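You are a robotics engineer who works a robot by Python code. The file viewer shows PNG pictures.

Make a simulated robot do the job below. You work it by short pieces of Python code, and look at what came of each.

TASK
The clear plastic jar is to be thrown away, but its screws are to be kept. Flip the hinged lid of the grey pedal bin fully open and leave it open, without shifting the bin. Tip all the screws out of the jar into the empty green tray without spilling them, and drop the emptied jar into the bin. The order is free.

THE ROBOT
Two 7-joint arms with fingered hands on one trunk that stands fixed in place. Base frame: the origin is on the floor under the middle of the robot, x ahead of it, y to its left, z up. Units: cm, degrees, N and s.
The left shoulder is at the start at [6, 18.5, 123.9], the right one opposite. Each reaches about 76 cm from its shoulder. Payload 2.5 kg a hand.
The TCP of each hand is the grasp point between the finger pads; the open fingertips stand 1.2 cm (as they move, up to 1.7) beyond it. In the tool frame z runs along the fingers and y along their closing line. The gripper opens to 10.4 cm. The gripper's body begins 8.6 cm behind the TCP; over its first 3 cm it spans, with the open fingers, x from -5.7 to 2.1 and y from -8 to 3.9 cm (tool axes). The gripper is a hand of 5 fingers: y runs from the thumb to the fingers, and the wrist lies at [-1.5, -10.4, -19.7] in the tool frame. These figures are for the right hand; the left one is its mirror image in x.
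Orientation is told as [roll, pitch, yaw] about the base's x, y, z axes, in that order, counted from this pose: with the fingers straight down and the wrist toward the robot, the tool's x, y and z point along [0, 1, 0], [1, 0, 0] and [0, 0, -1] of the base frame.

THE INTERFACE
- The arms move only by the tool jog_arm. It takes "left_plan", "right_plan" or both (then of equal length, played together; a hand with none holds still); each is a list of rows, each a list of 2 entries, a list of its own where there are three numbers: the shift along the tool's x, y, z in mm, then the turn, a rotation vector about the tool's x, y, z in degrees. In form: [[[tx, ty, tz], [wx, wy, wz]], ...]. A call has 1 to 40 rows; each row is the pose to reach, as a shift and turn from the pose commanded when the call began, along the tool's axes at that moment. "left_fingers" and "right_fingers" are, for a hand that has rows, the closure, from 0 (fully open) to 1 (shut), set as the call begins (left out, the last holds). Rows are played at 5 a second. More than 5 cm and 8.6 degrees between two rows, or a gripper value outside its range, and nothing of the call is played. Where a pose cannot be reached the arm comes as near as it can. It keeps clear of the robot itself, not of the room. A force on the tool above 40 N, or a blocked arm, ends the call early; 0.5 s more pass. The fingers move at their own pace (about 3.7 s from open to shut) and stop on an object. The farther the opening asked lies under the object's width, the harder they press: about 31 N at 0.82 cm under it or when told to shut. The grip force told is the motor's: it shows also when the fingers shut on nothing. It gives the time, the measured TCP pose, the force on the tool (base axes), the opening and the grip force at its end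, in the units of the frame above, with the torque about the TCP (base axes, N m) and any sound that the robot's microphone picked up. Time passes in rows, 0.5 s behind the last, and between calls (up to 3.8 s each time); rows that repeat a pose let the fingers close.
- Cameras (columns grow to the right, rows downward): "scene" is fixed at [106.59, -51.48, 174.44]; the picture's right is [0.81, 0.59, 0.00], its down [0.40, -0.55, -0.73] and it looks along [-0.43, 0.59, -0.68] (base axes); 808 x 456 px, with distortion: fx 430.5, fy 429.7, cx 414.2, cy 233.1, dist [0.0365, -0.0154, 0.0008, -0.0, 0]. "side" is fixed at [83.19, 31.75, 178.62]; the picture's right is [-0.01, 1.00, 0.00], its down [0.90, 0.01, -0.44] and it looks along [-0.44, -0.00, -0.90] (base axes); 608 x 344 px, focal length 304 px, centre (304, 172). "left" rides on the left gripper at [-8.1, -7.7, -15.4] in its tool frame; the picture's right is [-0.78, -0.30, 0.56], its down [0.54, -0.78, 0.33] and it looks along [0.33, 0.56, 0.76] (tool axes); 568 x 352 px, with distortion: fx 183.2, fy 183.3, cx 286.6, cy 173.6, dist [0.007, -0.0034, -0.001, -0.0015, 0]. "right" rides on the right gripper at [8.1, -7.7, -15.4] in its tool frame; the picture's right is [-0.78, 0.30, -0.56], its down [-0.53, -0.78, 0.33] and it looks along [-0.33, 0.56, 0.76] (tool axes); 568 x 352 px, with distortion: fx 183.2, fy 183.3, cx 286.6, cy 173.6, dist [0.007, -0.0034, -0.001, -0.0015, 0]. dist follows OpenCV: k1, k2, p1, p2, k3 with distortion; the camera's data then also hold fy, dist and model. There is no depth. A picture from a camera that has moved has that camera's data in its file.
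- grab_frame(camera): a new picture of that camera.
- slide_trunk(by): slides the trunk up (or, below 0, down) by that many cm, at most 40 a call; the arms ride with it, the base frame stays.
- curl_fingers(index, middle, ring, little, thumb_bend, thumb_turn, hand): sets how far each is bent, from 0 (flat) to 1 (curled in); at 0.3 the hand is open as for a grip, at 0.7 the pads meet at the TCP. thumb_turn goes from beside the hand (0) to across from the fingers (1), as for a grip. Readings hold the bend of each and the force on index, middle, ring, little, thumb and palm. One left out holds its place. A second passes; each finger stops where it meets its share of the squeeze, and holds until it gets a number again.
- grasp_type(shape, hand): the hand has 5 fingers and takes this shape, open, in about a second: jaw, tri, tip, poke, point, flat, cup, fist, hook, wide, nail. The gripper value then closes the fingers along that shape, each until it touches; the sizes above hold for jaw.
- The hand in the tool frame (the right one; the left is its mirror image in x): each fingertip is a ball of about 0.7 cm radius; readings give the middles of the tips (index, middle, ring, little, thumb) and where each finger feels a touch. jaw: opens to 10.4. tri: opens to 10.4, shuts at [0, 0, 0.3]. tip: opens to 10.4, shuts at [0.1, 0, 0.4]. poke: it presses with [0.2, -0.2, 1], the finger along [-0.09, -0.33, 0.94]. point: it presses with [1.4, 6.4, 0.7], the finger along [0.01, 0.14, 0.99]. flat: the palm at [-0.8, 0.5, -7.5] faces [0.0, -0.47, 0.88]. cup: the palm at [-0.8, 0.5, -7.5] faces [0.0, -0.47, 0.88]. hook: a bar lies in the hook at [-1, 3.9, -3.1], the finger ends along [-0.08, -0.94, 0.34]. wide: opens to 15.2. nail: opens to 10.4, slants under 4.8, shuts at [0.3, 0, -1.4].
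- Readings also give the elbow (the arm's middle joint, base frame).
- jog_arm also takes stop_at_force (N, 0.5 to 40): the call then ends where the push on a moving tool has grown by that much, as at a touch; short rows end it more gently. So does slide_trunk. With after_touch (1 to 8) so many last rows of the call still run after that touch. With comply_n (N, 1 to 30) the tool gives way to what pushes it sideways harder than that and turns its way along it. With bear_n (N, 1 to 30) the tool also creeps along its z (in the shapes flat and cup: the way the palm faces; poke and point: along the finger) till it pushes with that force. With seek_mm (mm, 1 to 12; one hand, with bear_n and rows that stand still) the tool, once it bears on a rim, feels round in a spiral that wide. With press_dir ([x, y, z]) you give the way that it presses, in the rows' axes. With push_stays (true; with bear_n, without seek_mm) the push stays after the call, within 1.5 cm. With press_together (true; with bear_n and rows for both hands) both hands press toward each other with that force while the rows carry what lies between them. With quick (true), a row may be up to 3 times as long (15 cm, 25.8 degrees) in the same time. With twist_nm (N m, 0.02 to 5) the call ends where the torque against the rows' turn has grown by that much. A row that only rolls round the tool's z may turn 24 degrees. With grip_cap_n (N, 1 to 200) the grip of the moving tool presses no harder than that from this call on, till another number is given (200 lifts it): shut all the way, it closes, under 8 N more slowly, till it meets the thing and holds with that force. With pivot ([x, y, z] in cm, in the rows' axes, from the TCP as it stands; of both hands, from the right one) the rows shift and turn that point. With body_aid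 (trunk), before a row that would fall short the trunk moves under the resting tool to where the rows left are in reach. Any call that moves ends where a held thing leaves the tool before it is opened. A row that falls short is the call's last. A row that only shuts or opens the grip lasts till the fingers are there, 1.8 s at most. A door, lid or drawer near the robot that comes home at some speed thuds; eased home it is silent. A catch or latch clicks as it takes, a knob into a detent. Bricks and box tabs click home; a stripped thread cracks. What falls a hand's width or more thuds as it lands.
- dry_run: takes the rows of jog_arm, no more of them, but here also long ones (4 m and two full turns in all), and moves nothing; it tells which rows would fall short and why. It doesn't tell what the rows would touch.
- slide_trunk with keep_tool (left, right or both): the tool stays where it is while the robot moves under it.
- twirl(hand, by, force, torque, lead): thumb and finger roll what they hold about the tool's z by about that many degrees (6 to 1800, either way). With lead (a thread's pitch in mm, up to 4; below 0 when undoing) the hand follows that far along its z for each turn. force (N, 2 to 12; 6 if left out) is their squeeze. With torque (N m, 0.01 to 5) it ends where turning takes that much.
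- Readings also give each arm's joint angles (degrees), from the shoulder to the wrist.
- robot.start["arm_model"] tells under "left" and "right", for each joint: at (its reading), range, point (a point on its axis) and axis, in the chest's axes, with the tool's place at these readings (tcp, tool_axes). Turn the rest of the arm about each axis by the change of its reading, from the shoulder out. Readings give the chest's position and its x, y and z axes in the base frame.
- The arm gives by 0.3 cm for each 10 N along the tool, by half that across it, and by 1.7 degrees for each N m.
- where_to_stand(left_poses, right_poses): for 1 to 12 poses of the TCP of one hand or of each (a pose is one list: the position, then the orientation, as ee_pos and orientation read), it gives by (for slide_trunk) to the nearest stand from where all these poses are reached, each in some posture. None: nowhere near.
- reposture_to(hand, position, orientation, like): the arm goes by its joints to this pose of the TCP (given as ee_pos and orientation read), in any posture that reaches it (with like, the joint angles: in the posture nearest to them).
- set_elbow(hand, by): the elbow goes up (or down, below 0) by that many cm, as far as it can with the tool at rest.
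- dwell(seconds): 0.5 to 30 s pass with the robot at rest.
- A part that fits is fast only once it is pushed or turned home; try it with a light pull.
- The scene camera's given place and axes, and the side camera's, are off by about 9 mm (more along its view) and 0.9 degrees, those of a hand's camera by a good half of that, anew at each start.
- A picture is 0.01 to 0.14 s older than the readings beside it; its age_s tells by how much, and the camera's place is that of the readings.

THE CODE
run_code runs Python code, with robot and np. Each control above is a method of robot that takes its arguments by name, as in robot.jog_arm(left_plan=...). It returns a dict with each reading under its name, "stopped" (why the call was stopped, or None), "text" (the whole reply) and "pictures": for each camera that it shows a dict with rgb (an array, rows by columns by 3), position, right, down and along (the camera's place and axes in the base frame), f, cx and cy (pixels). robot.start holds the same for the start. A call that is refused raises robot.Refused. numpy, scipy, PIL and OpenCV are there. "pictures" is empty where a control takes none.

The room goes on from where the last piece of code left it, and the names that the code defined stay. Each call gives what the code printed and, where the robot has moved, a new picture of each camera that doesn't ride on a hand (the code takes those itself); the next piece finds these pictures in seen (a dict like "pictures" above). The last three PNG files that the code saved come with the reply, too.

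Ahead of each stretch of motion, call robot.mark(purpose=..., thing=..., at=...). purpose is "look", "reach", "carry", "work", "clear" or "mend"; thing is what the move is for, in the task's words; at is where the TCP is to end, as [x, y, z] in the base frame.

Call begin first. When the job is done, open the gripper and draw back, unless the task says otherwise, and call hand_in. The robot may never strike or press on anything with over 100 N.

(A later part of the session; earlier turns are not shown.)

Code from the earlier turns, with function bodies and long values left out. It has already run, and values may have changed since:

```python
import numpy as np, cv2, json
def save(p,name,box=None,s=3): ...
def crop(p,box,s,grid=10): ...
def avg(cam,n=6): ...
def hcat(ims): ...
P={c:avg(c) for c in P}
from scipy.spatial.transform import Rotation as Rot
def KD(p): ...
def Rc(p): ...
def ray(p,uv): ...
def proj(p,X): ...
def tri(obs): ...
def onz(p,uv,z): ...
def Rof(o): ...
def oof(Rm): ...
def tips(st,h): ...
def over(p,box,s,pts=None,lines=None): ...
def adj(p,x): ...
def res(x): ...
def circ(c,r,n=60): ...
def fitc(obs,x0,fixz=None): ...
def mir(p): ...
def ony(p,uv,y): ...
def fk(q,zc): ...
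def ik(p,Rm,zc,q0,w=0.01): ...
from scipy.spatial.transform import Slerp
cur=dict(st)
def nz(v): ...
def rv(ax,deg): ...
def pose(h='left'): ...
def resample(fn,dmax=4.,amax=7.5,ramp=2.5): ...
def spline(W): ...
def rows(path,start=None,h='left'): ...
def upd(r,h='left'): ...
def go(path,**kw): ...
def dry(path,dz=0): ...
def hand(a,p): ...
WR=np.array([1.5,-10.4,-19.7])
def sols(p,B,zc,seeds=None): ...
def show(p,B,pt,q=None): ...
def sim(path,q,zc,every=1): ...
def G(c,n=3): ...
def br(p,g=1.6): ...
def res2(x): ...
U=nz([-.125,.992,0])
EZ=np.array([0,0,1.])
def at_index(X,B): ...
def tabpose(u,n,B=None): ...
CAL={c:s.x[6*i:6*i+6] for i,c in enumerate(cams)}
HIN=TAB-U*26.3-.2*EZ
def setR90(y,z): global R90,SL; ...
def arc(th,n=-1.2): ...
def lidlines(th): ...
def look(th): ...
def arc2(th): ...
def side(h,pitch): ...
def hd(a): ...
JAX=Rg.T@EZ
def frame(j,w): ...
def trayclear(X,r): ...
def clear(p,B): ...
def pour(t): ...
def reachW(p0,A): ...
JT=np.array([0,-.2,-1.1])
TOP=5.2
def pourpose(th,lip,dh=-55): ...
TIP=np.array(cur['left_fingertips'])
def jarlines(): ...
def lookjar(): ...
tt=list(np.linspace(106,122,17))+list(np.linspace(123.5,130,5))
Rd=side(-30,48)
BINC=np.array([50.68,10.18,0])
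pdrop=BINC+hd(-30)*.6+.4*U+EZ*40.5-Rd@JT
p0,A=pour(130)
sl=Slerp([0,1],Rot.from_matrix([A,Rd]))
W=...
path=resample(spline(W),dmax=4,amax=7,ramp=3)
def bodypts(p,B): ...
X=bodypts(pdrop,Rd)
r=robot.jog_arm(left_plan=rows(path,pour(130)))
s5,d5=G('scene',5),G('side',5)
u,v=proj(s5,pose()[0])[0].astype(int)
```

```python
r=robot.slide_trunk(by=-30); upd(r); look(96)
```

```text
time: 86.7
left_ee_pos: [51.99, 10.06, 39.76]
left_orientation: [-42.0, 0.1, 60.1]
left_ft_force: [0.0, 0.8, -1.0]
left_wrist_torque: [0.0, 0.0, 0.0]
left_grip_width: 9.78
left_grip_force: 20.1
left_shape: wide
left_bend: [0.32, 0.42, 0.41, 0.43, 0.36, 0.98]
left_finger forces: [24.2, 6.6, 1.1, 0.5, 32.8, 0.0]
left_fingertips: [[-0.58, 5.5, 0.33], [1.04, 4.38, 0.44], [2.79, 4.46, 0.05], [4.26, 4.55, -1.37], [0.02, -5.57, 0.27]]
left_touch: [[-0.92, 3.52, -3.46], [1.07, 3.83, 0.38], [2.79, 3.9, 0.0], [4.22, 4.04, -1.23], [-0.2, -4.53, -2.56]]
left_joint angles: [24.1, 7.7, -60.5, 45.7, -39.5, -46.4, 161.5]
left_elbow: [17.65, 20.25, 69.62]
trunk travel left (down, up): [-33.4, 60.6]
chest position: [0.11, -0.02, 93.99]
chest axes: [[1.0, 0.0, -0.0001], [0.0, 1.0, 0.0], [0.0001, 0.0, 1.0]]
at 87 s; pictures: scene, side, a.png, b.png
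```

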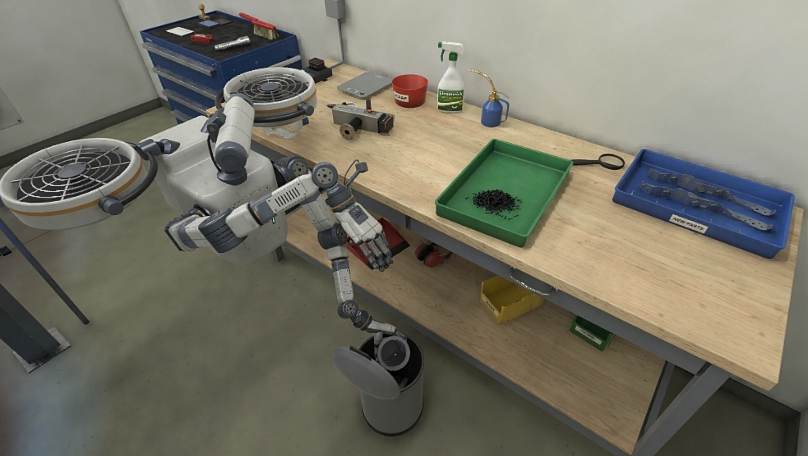

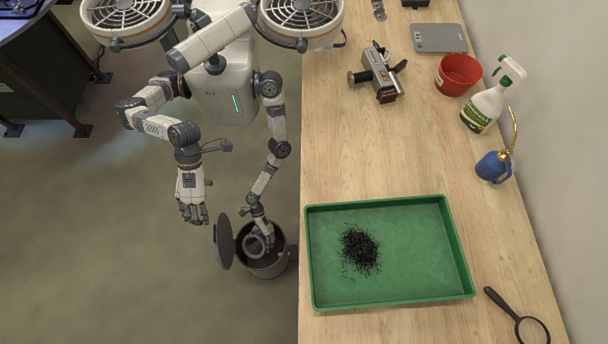

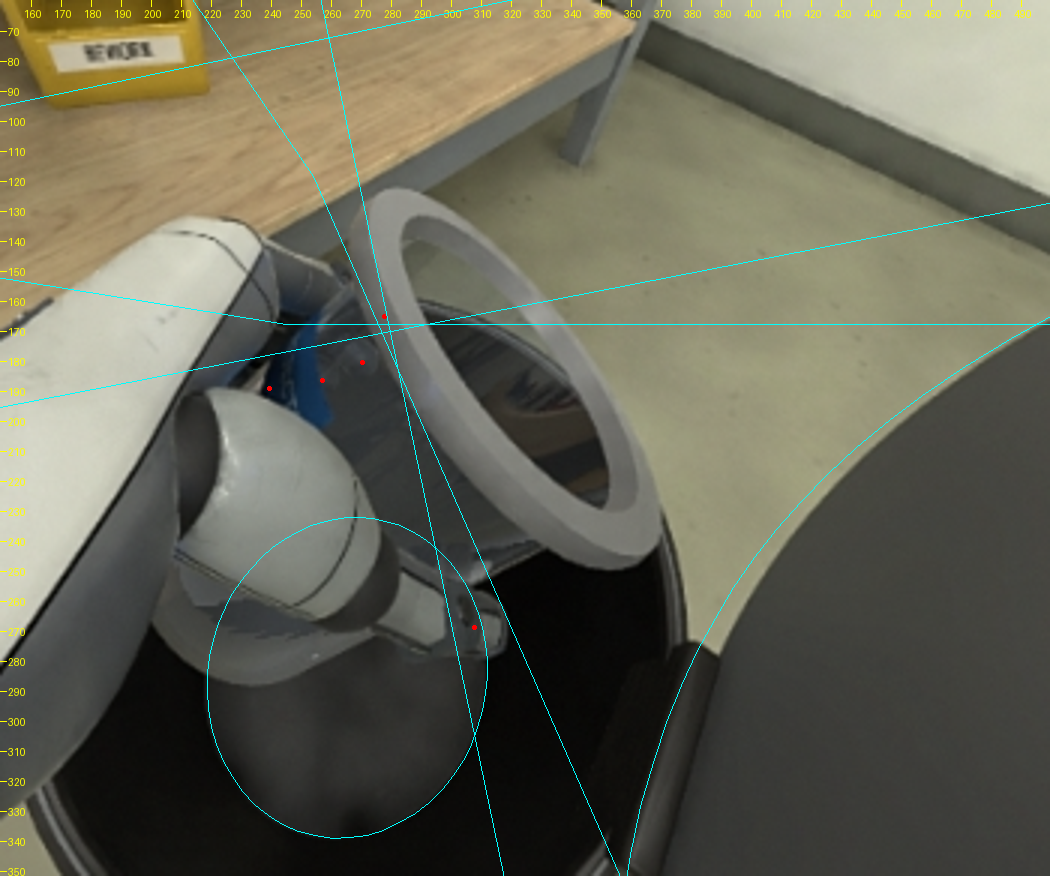

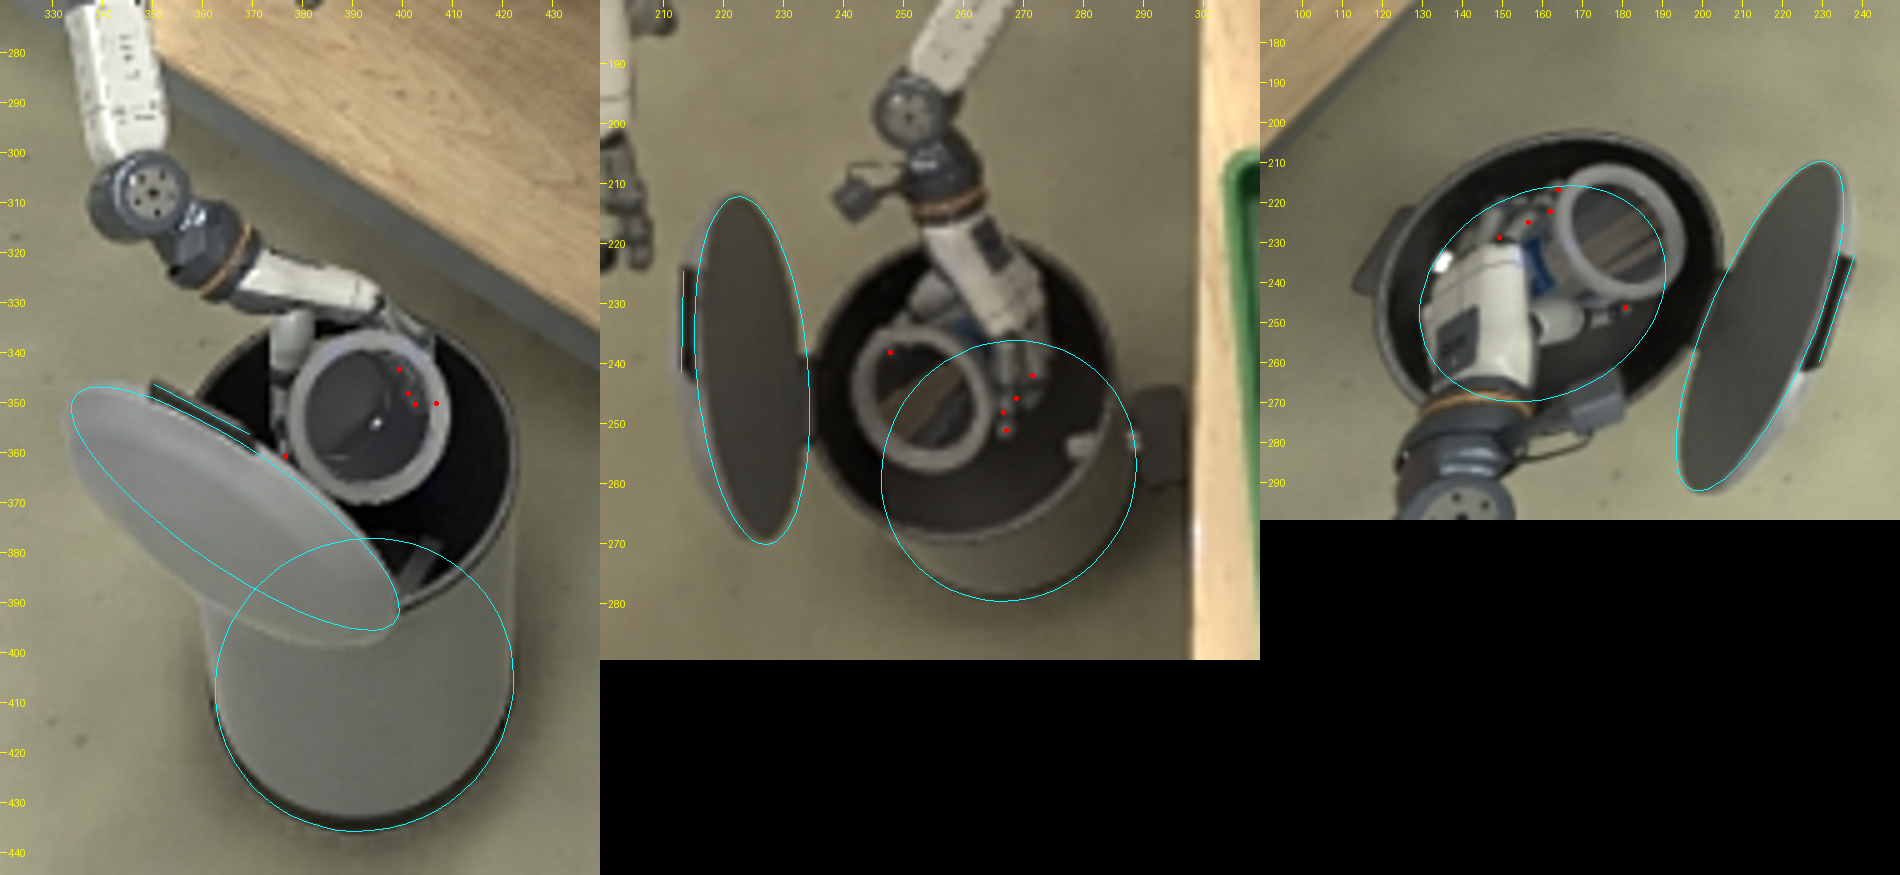

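```python
robot.mark(purpose='clear',thing='emptied jar',at=(pdrop+[0,0,30]).round(1).tolist())
r=robot.jog_arm(left_plan=[[[0,0,0],[0,0,0]]],left_fingers=0.0); upd(r)
save(br(G('left')),'a.png',None,2)
hcat([over(br(G('scene')),(320,270,440,445),5,None,lidlines(96)),crop(br(G('side'),1.2),(200,180,310,290),6),crop(br(G('right')),(90,170,250,300),4)]).save('b.png')
```

```text
time: 88.2
left_ee_pos: [51.96, 10.08, 39.72]
left_orientation: [-41.8, 0.1, 59.9]
left_ft_force: [0.0, -1.0, 0.5]
left_mean force: [0.01, 0.12, -0.5]
left_wrist_torque: [-0.02, -0.01, 0.02]
left_grip_width: 15.2
left_grip_force: 0.0
left_shape: wide
left_bend: [0.14, 0.16, 0.12, 0.0, 0.0, 1.0]
left_finger forces: [0.1, 0.0, 0.0, 0.0, 0.0, 0.0]
left_fingertips: [[-0.58, 8.23, -1.43], [1.16, 8.26, -1.33], [2.79, 8.46, -1.69], [4.47, 7.75, -3.72], [0.03, -8.32, -1.57]]
left_joint angles: [24.1, 7.7, -60.5, 45.6, -39.5, -46.3, 161.5]
left_elbow: [17.65, 20.25, 69.62]
left joints allow a turn about the tool's z of: [30.0, -100.0]
trunk travel left (down, up): [-33.4, 60.6]
chest position: [0.11, -0.02, 93.99]
chest axes: [[1.0, 0.0, 0.0], [0.0, 1.0, 0.0], [0.0, 0.0, 1.0]]
heard: thud
at 88 s; pictures: scene, side, a.png, b.png
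```

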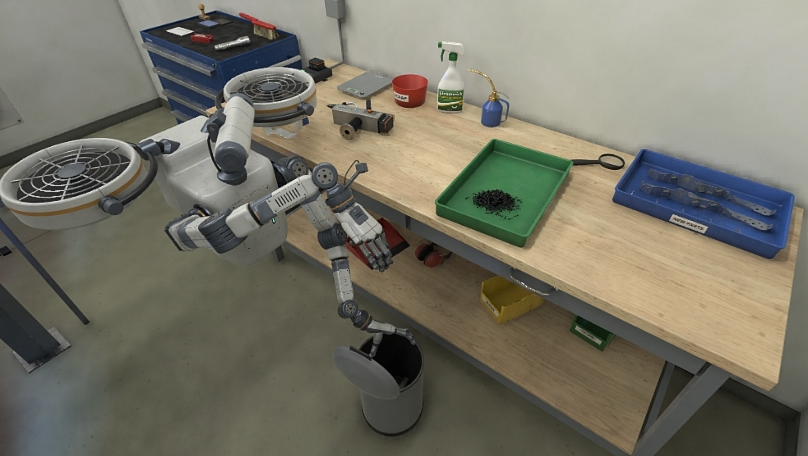

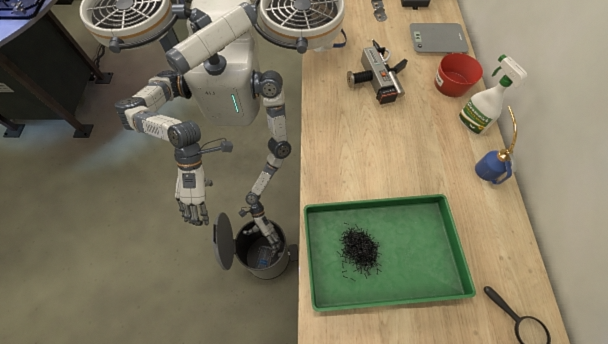

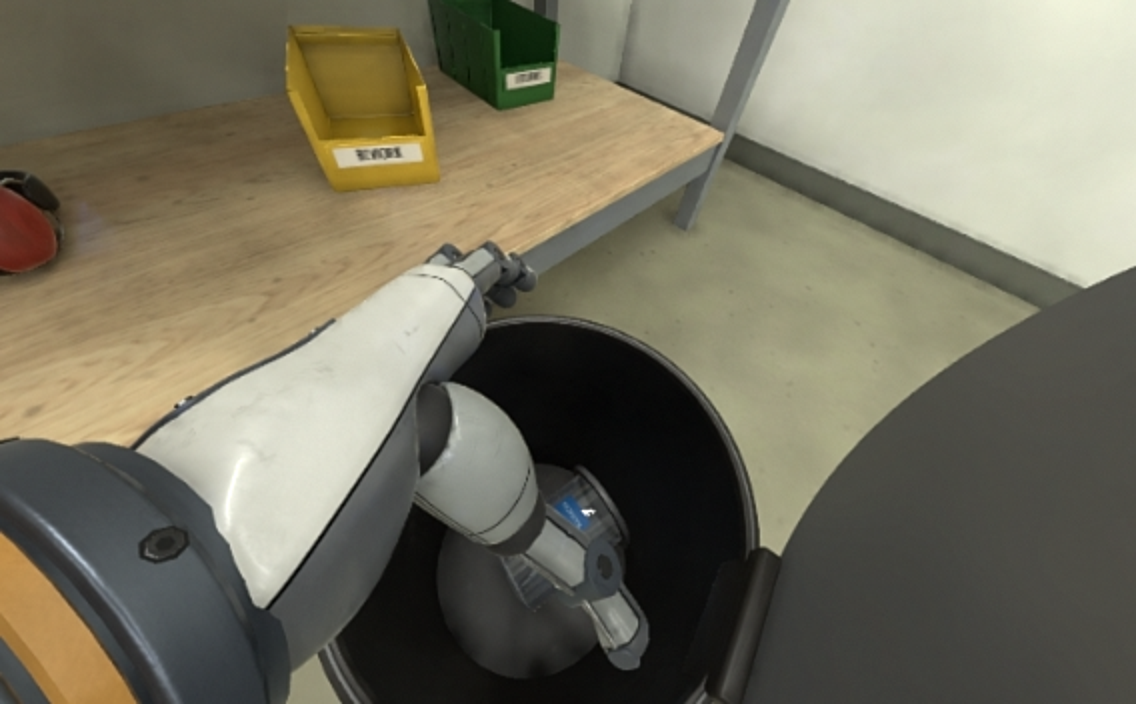

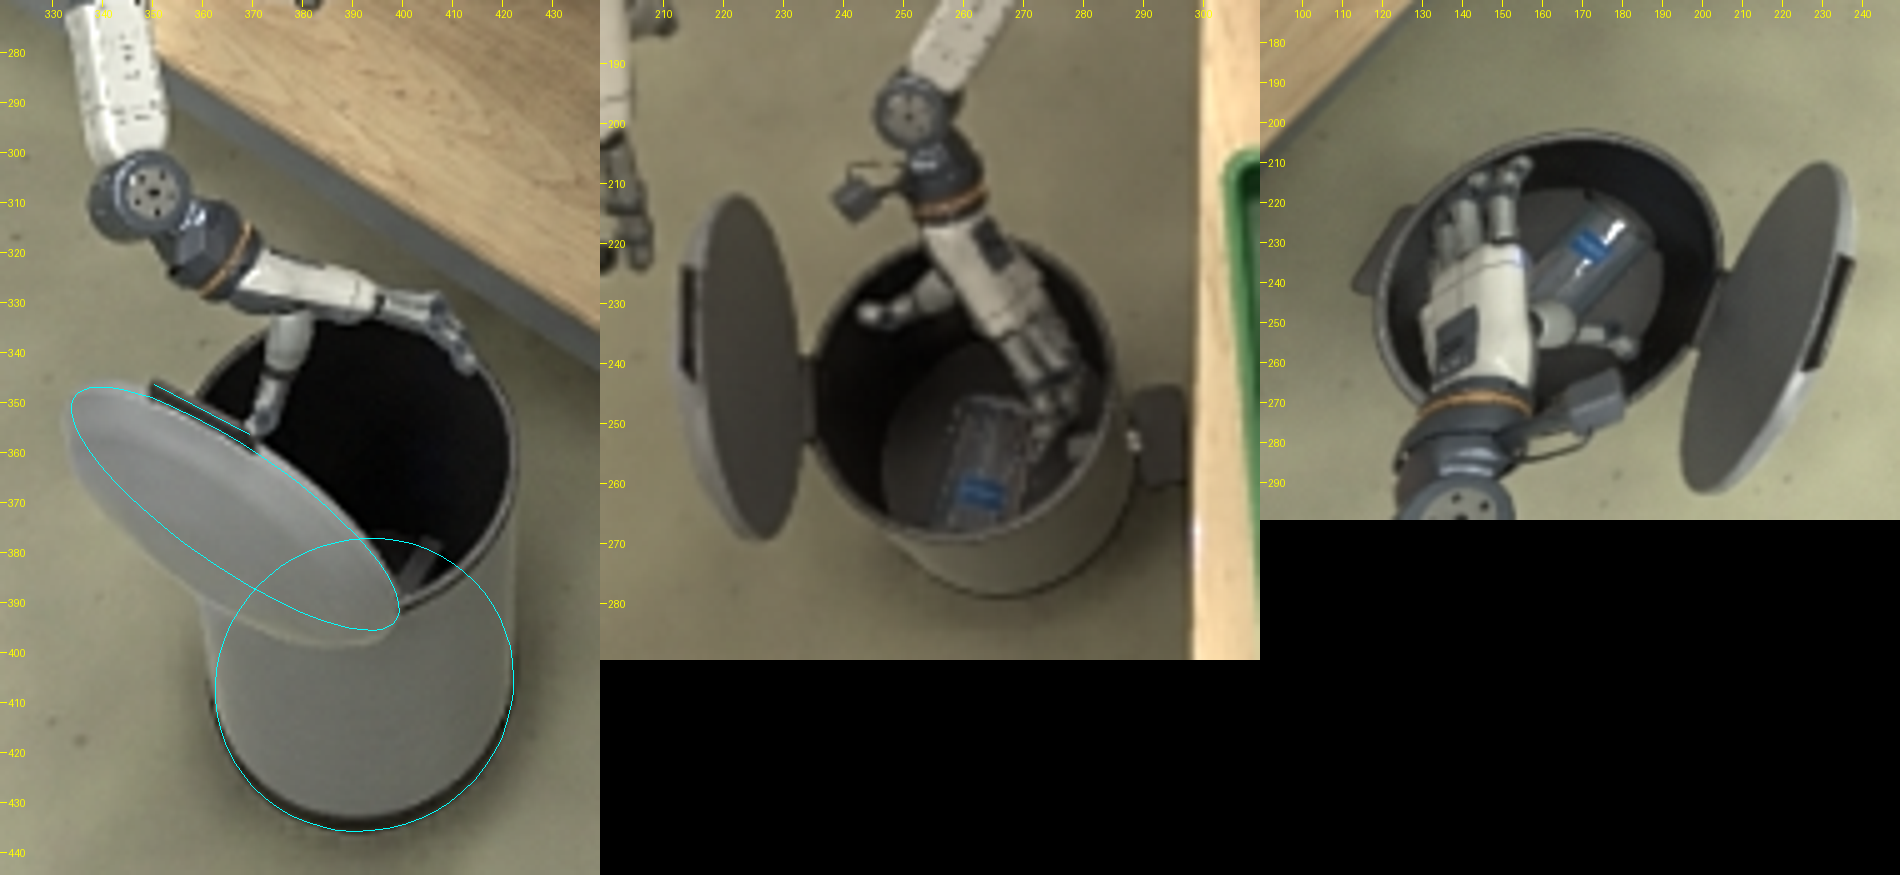

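```python
robot.mark(purpose='clear',thing='grey pedal bin',at=(pdrop+[0,0,38]).round(1).tolist())
r=robot.slide_trunk(by=38); upd(r)
sE,dE=avg('scene',6),avg('side',6)
def diff(a,b):
    a=np.asarray(a['rgb'],float);b=np.asarray(b['rgb'],float); b=b*np.median(a/(b+1e-3),axis=(0,1)); return dict(rgb=np.clip(np.abs(a-b)*4,0,255))
save(diff(sE,P['scene']),'a.png',None,2); save(diff(dE,P['side']),'b.png',None,2)
hcat([over(br(adj(sE,CAL['scene'])),(320,290,440,445),5,None,lidlines(96)),crop(dE,(200,180,490,325),4,20)]).save('c.png')
```

```text
time: 93.5
left_ee_pos: [51.92, 10.2, 77.72]
left_orientation: [-41.8, 0.1, 59.9]
left_ft_force: [0.1, 0.0, 0.3]
left_wrist_torque: [-0.01, 0.0, -0.01]
left_grip_width: 15.2
left_grip_force: 0.1
left_shape: wide
left_bend: [0.14, 0.16, 0.12, 0.0, 0.0, 1.0]
left_finger forces: [0.1, 0.1, 0.1, 0.0, 0.0, 0.0]
left_fingertips: [[-0.58, 8.23, -1.43], [1.16, 8.26, -1.33], [2.79, 8.46, -1.69], [4.47, 7.75, -3.72], [0.03, -8.32, -1.57]]
left_joint angles: [24.1, 7.7, -60.4, 45.6, -39.6, -46.3, 161.5]
left_elbow: [18.01, 20.44, 107.29]
trunk travel left (down, up): [-71.4, 22.6]
chest position: [0.01, 0.04, 131.8]
chest axes: [[1.0, 0.0, -0.0001], [0.0, 1.0, 0.0], [0.0001, 0.0, 1.0]]
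at 94 s; pictures: scene, side, a.png, b.png, c.png
```

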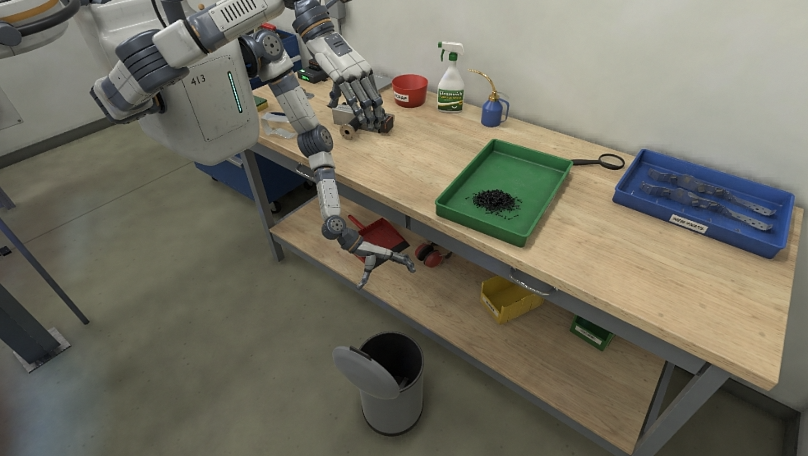

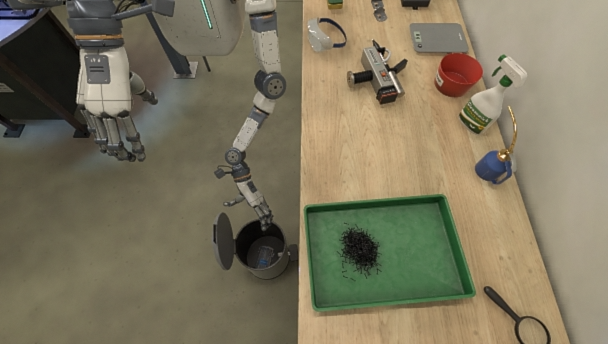

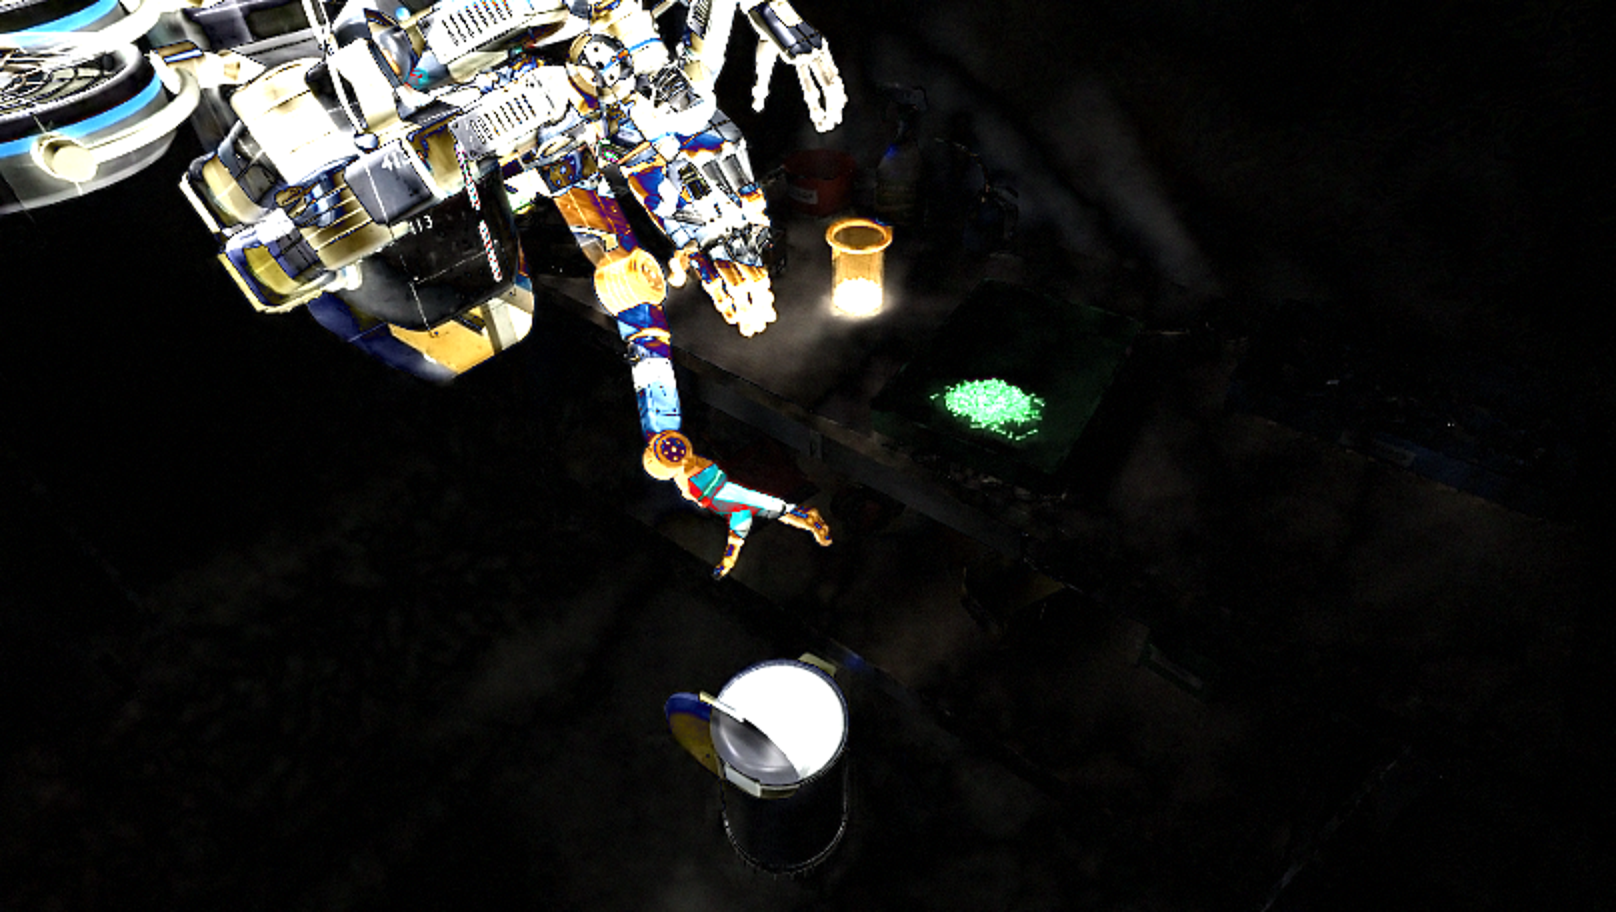

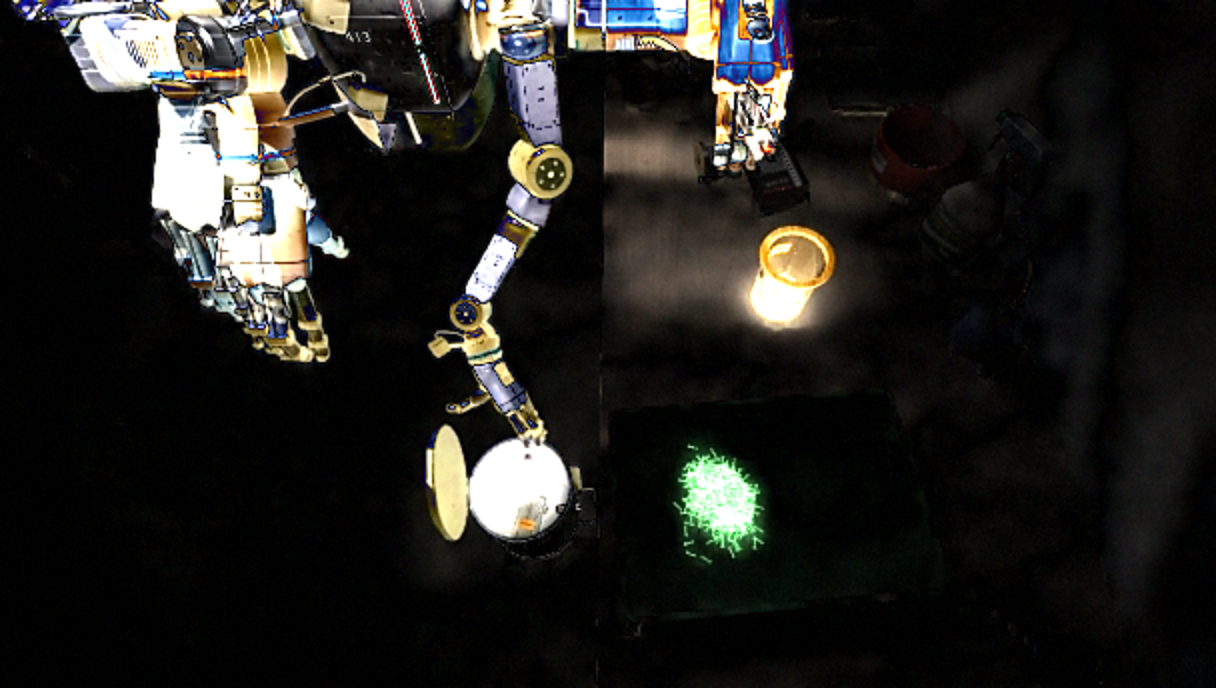

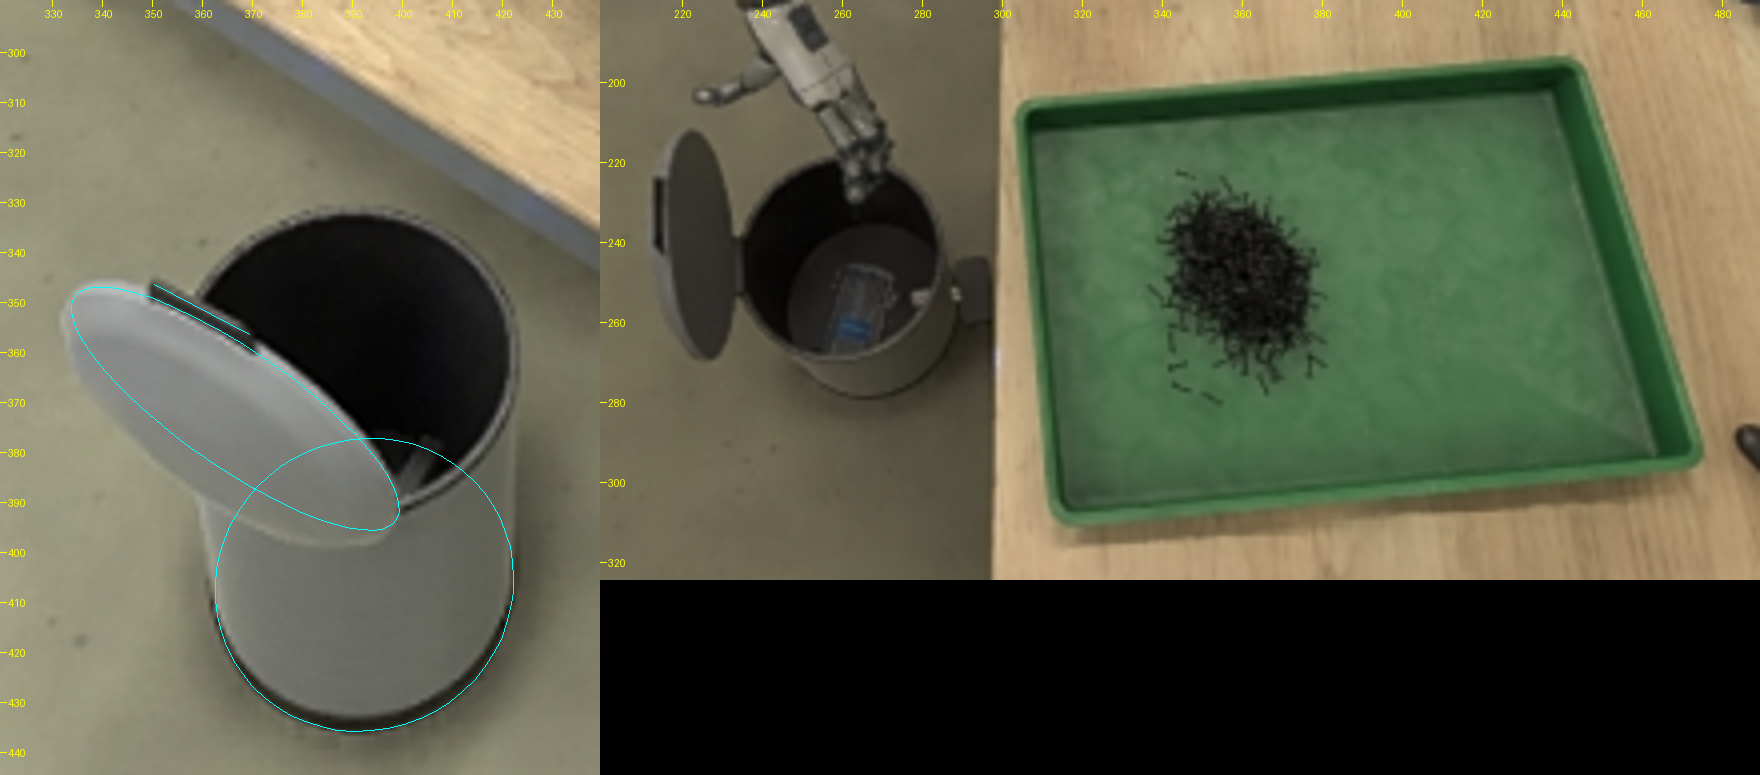

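Request:
hand_in()

```text
Handed in.
```

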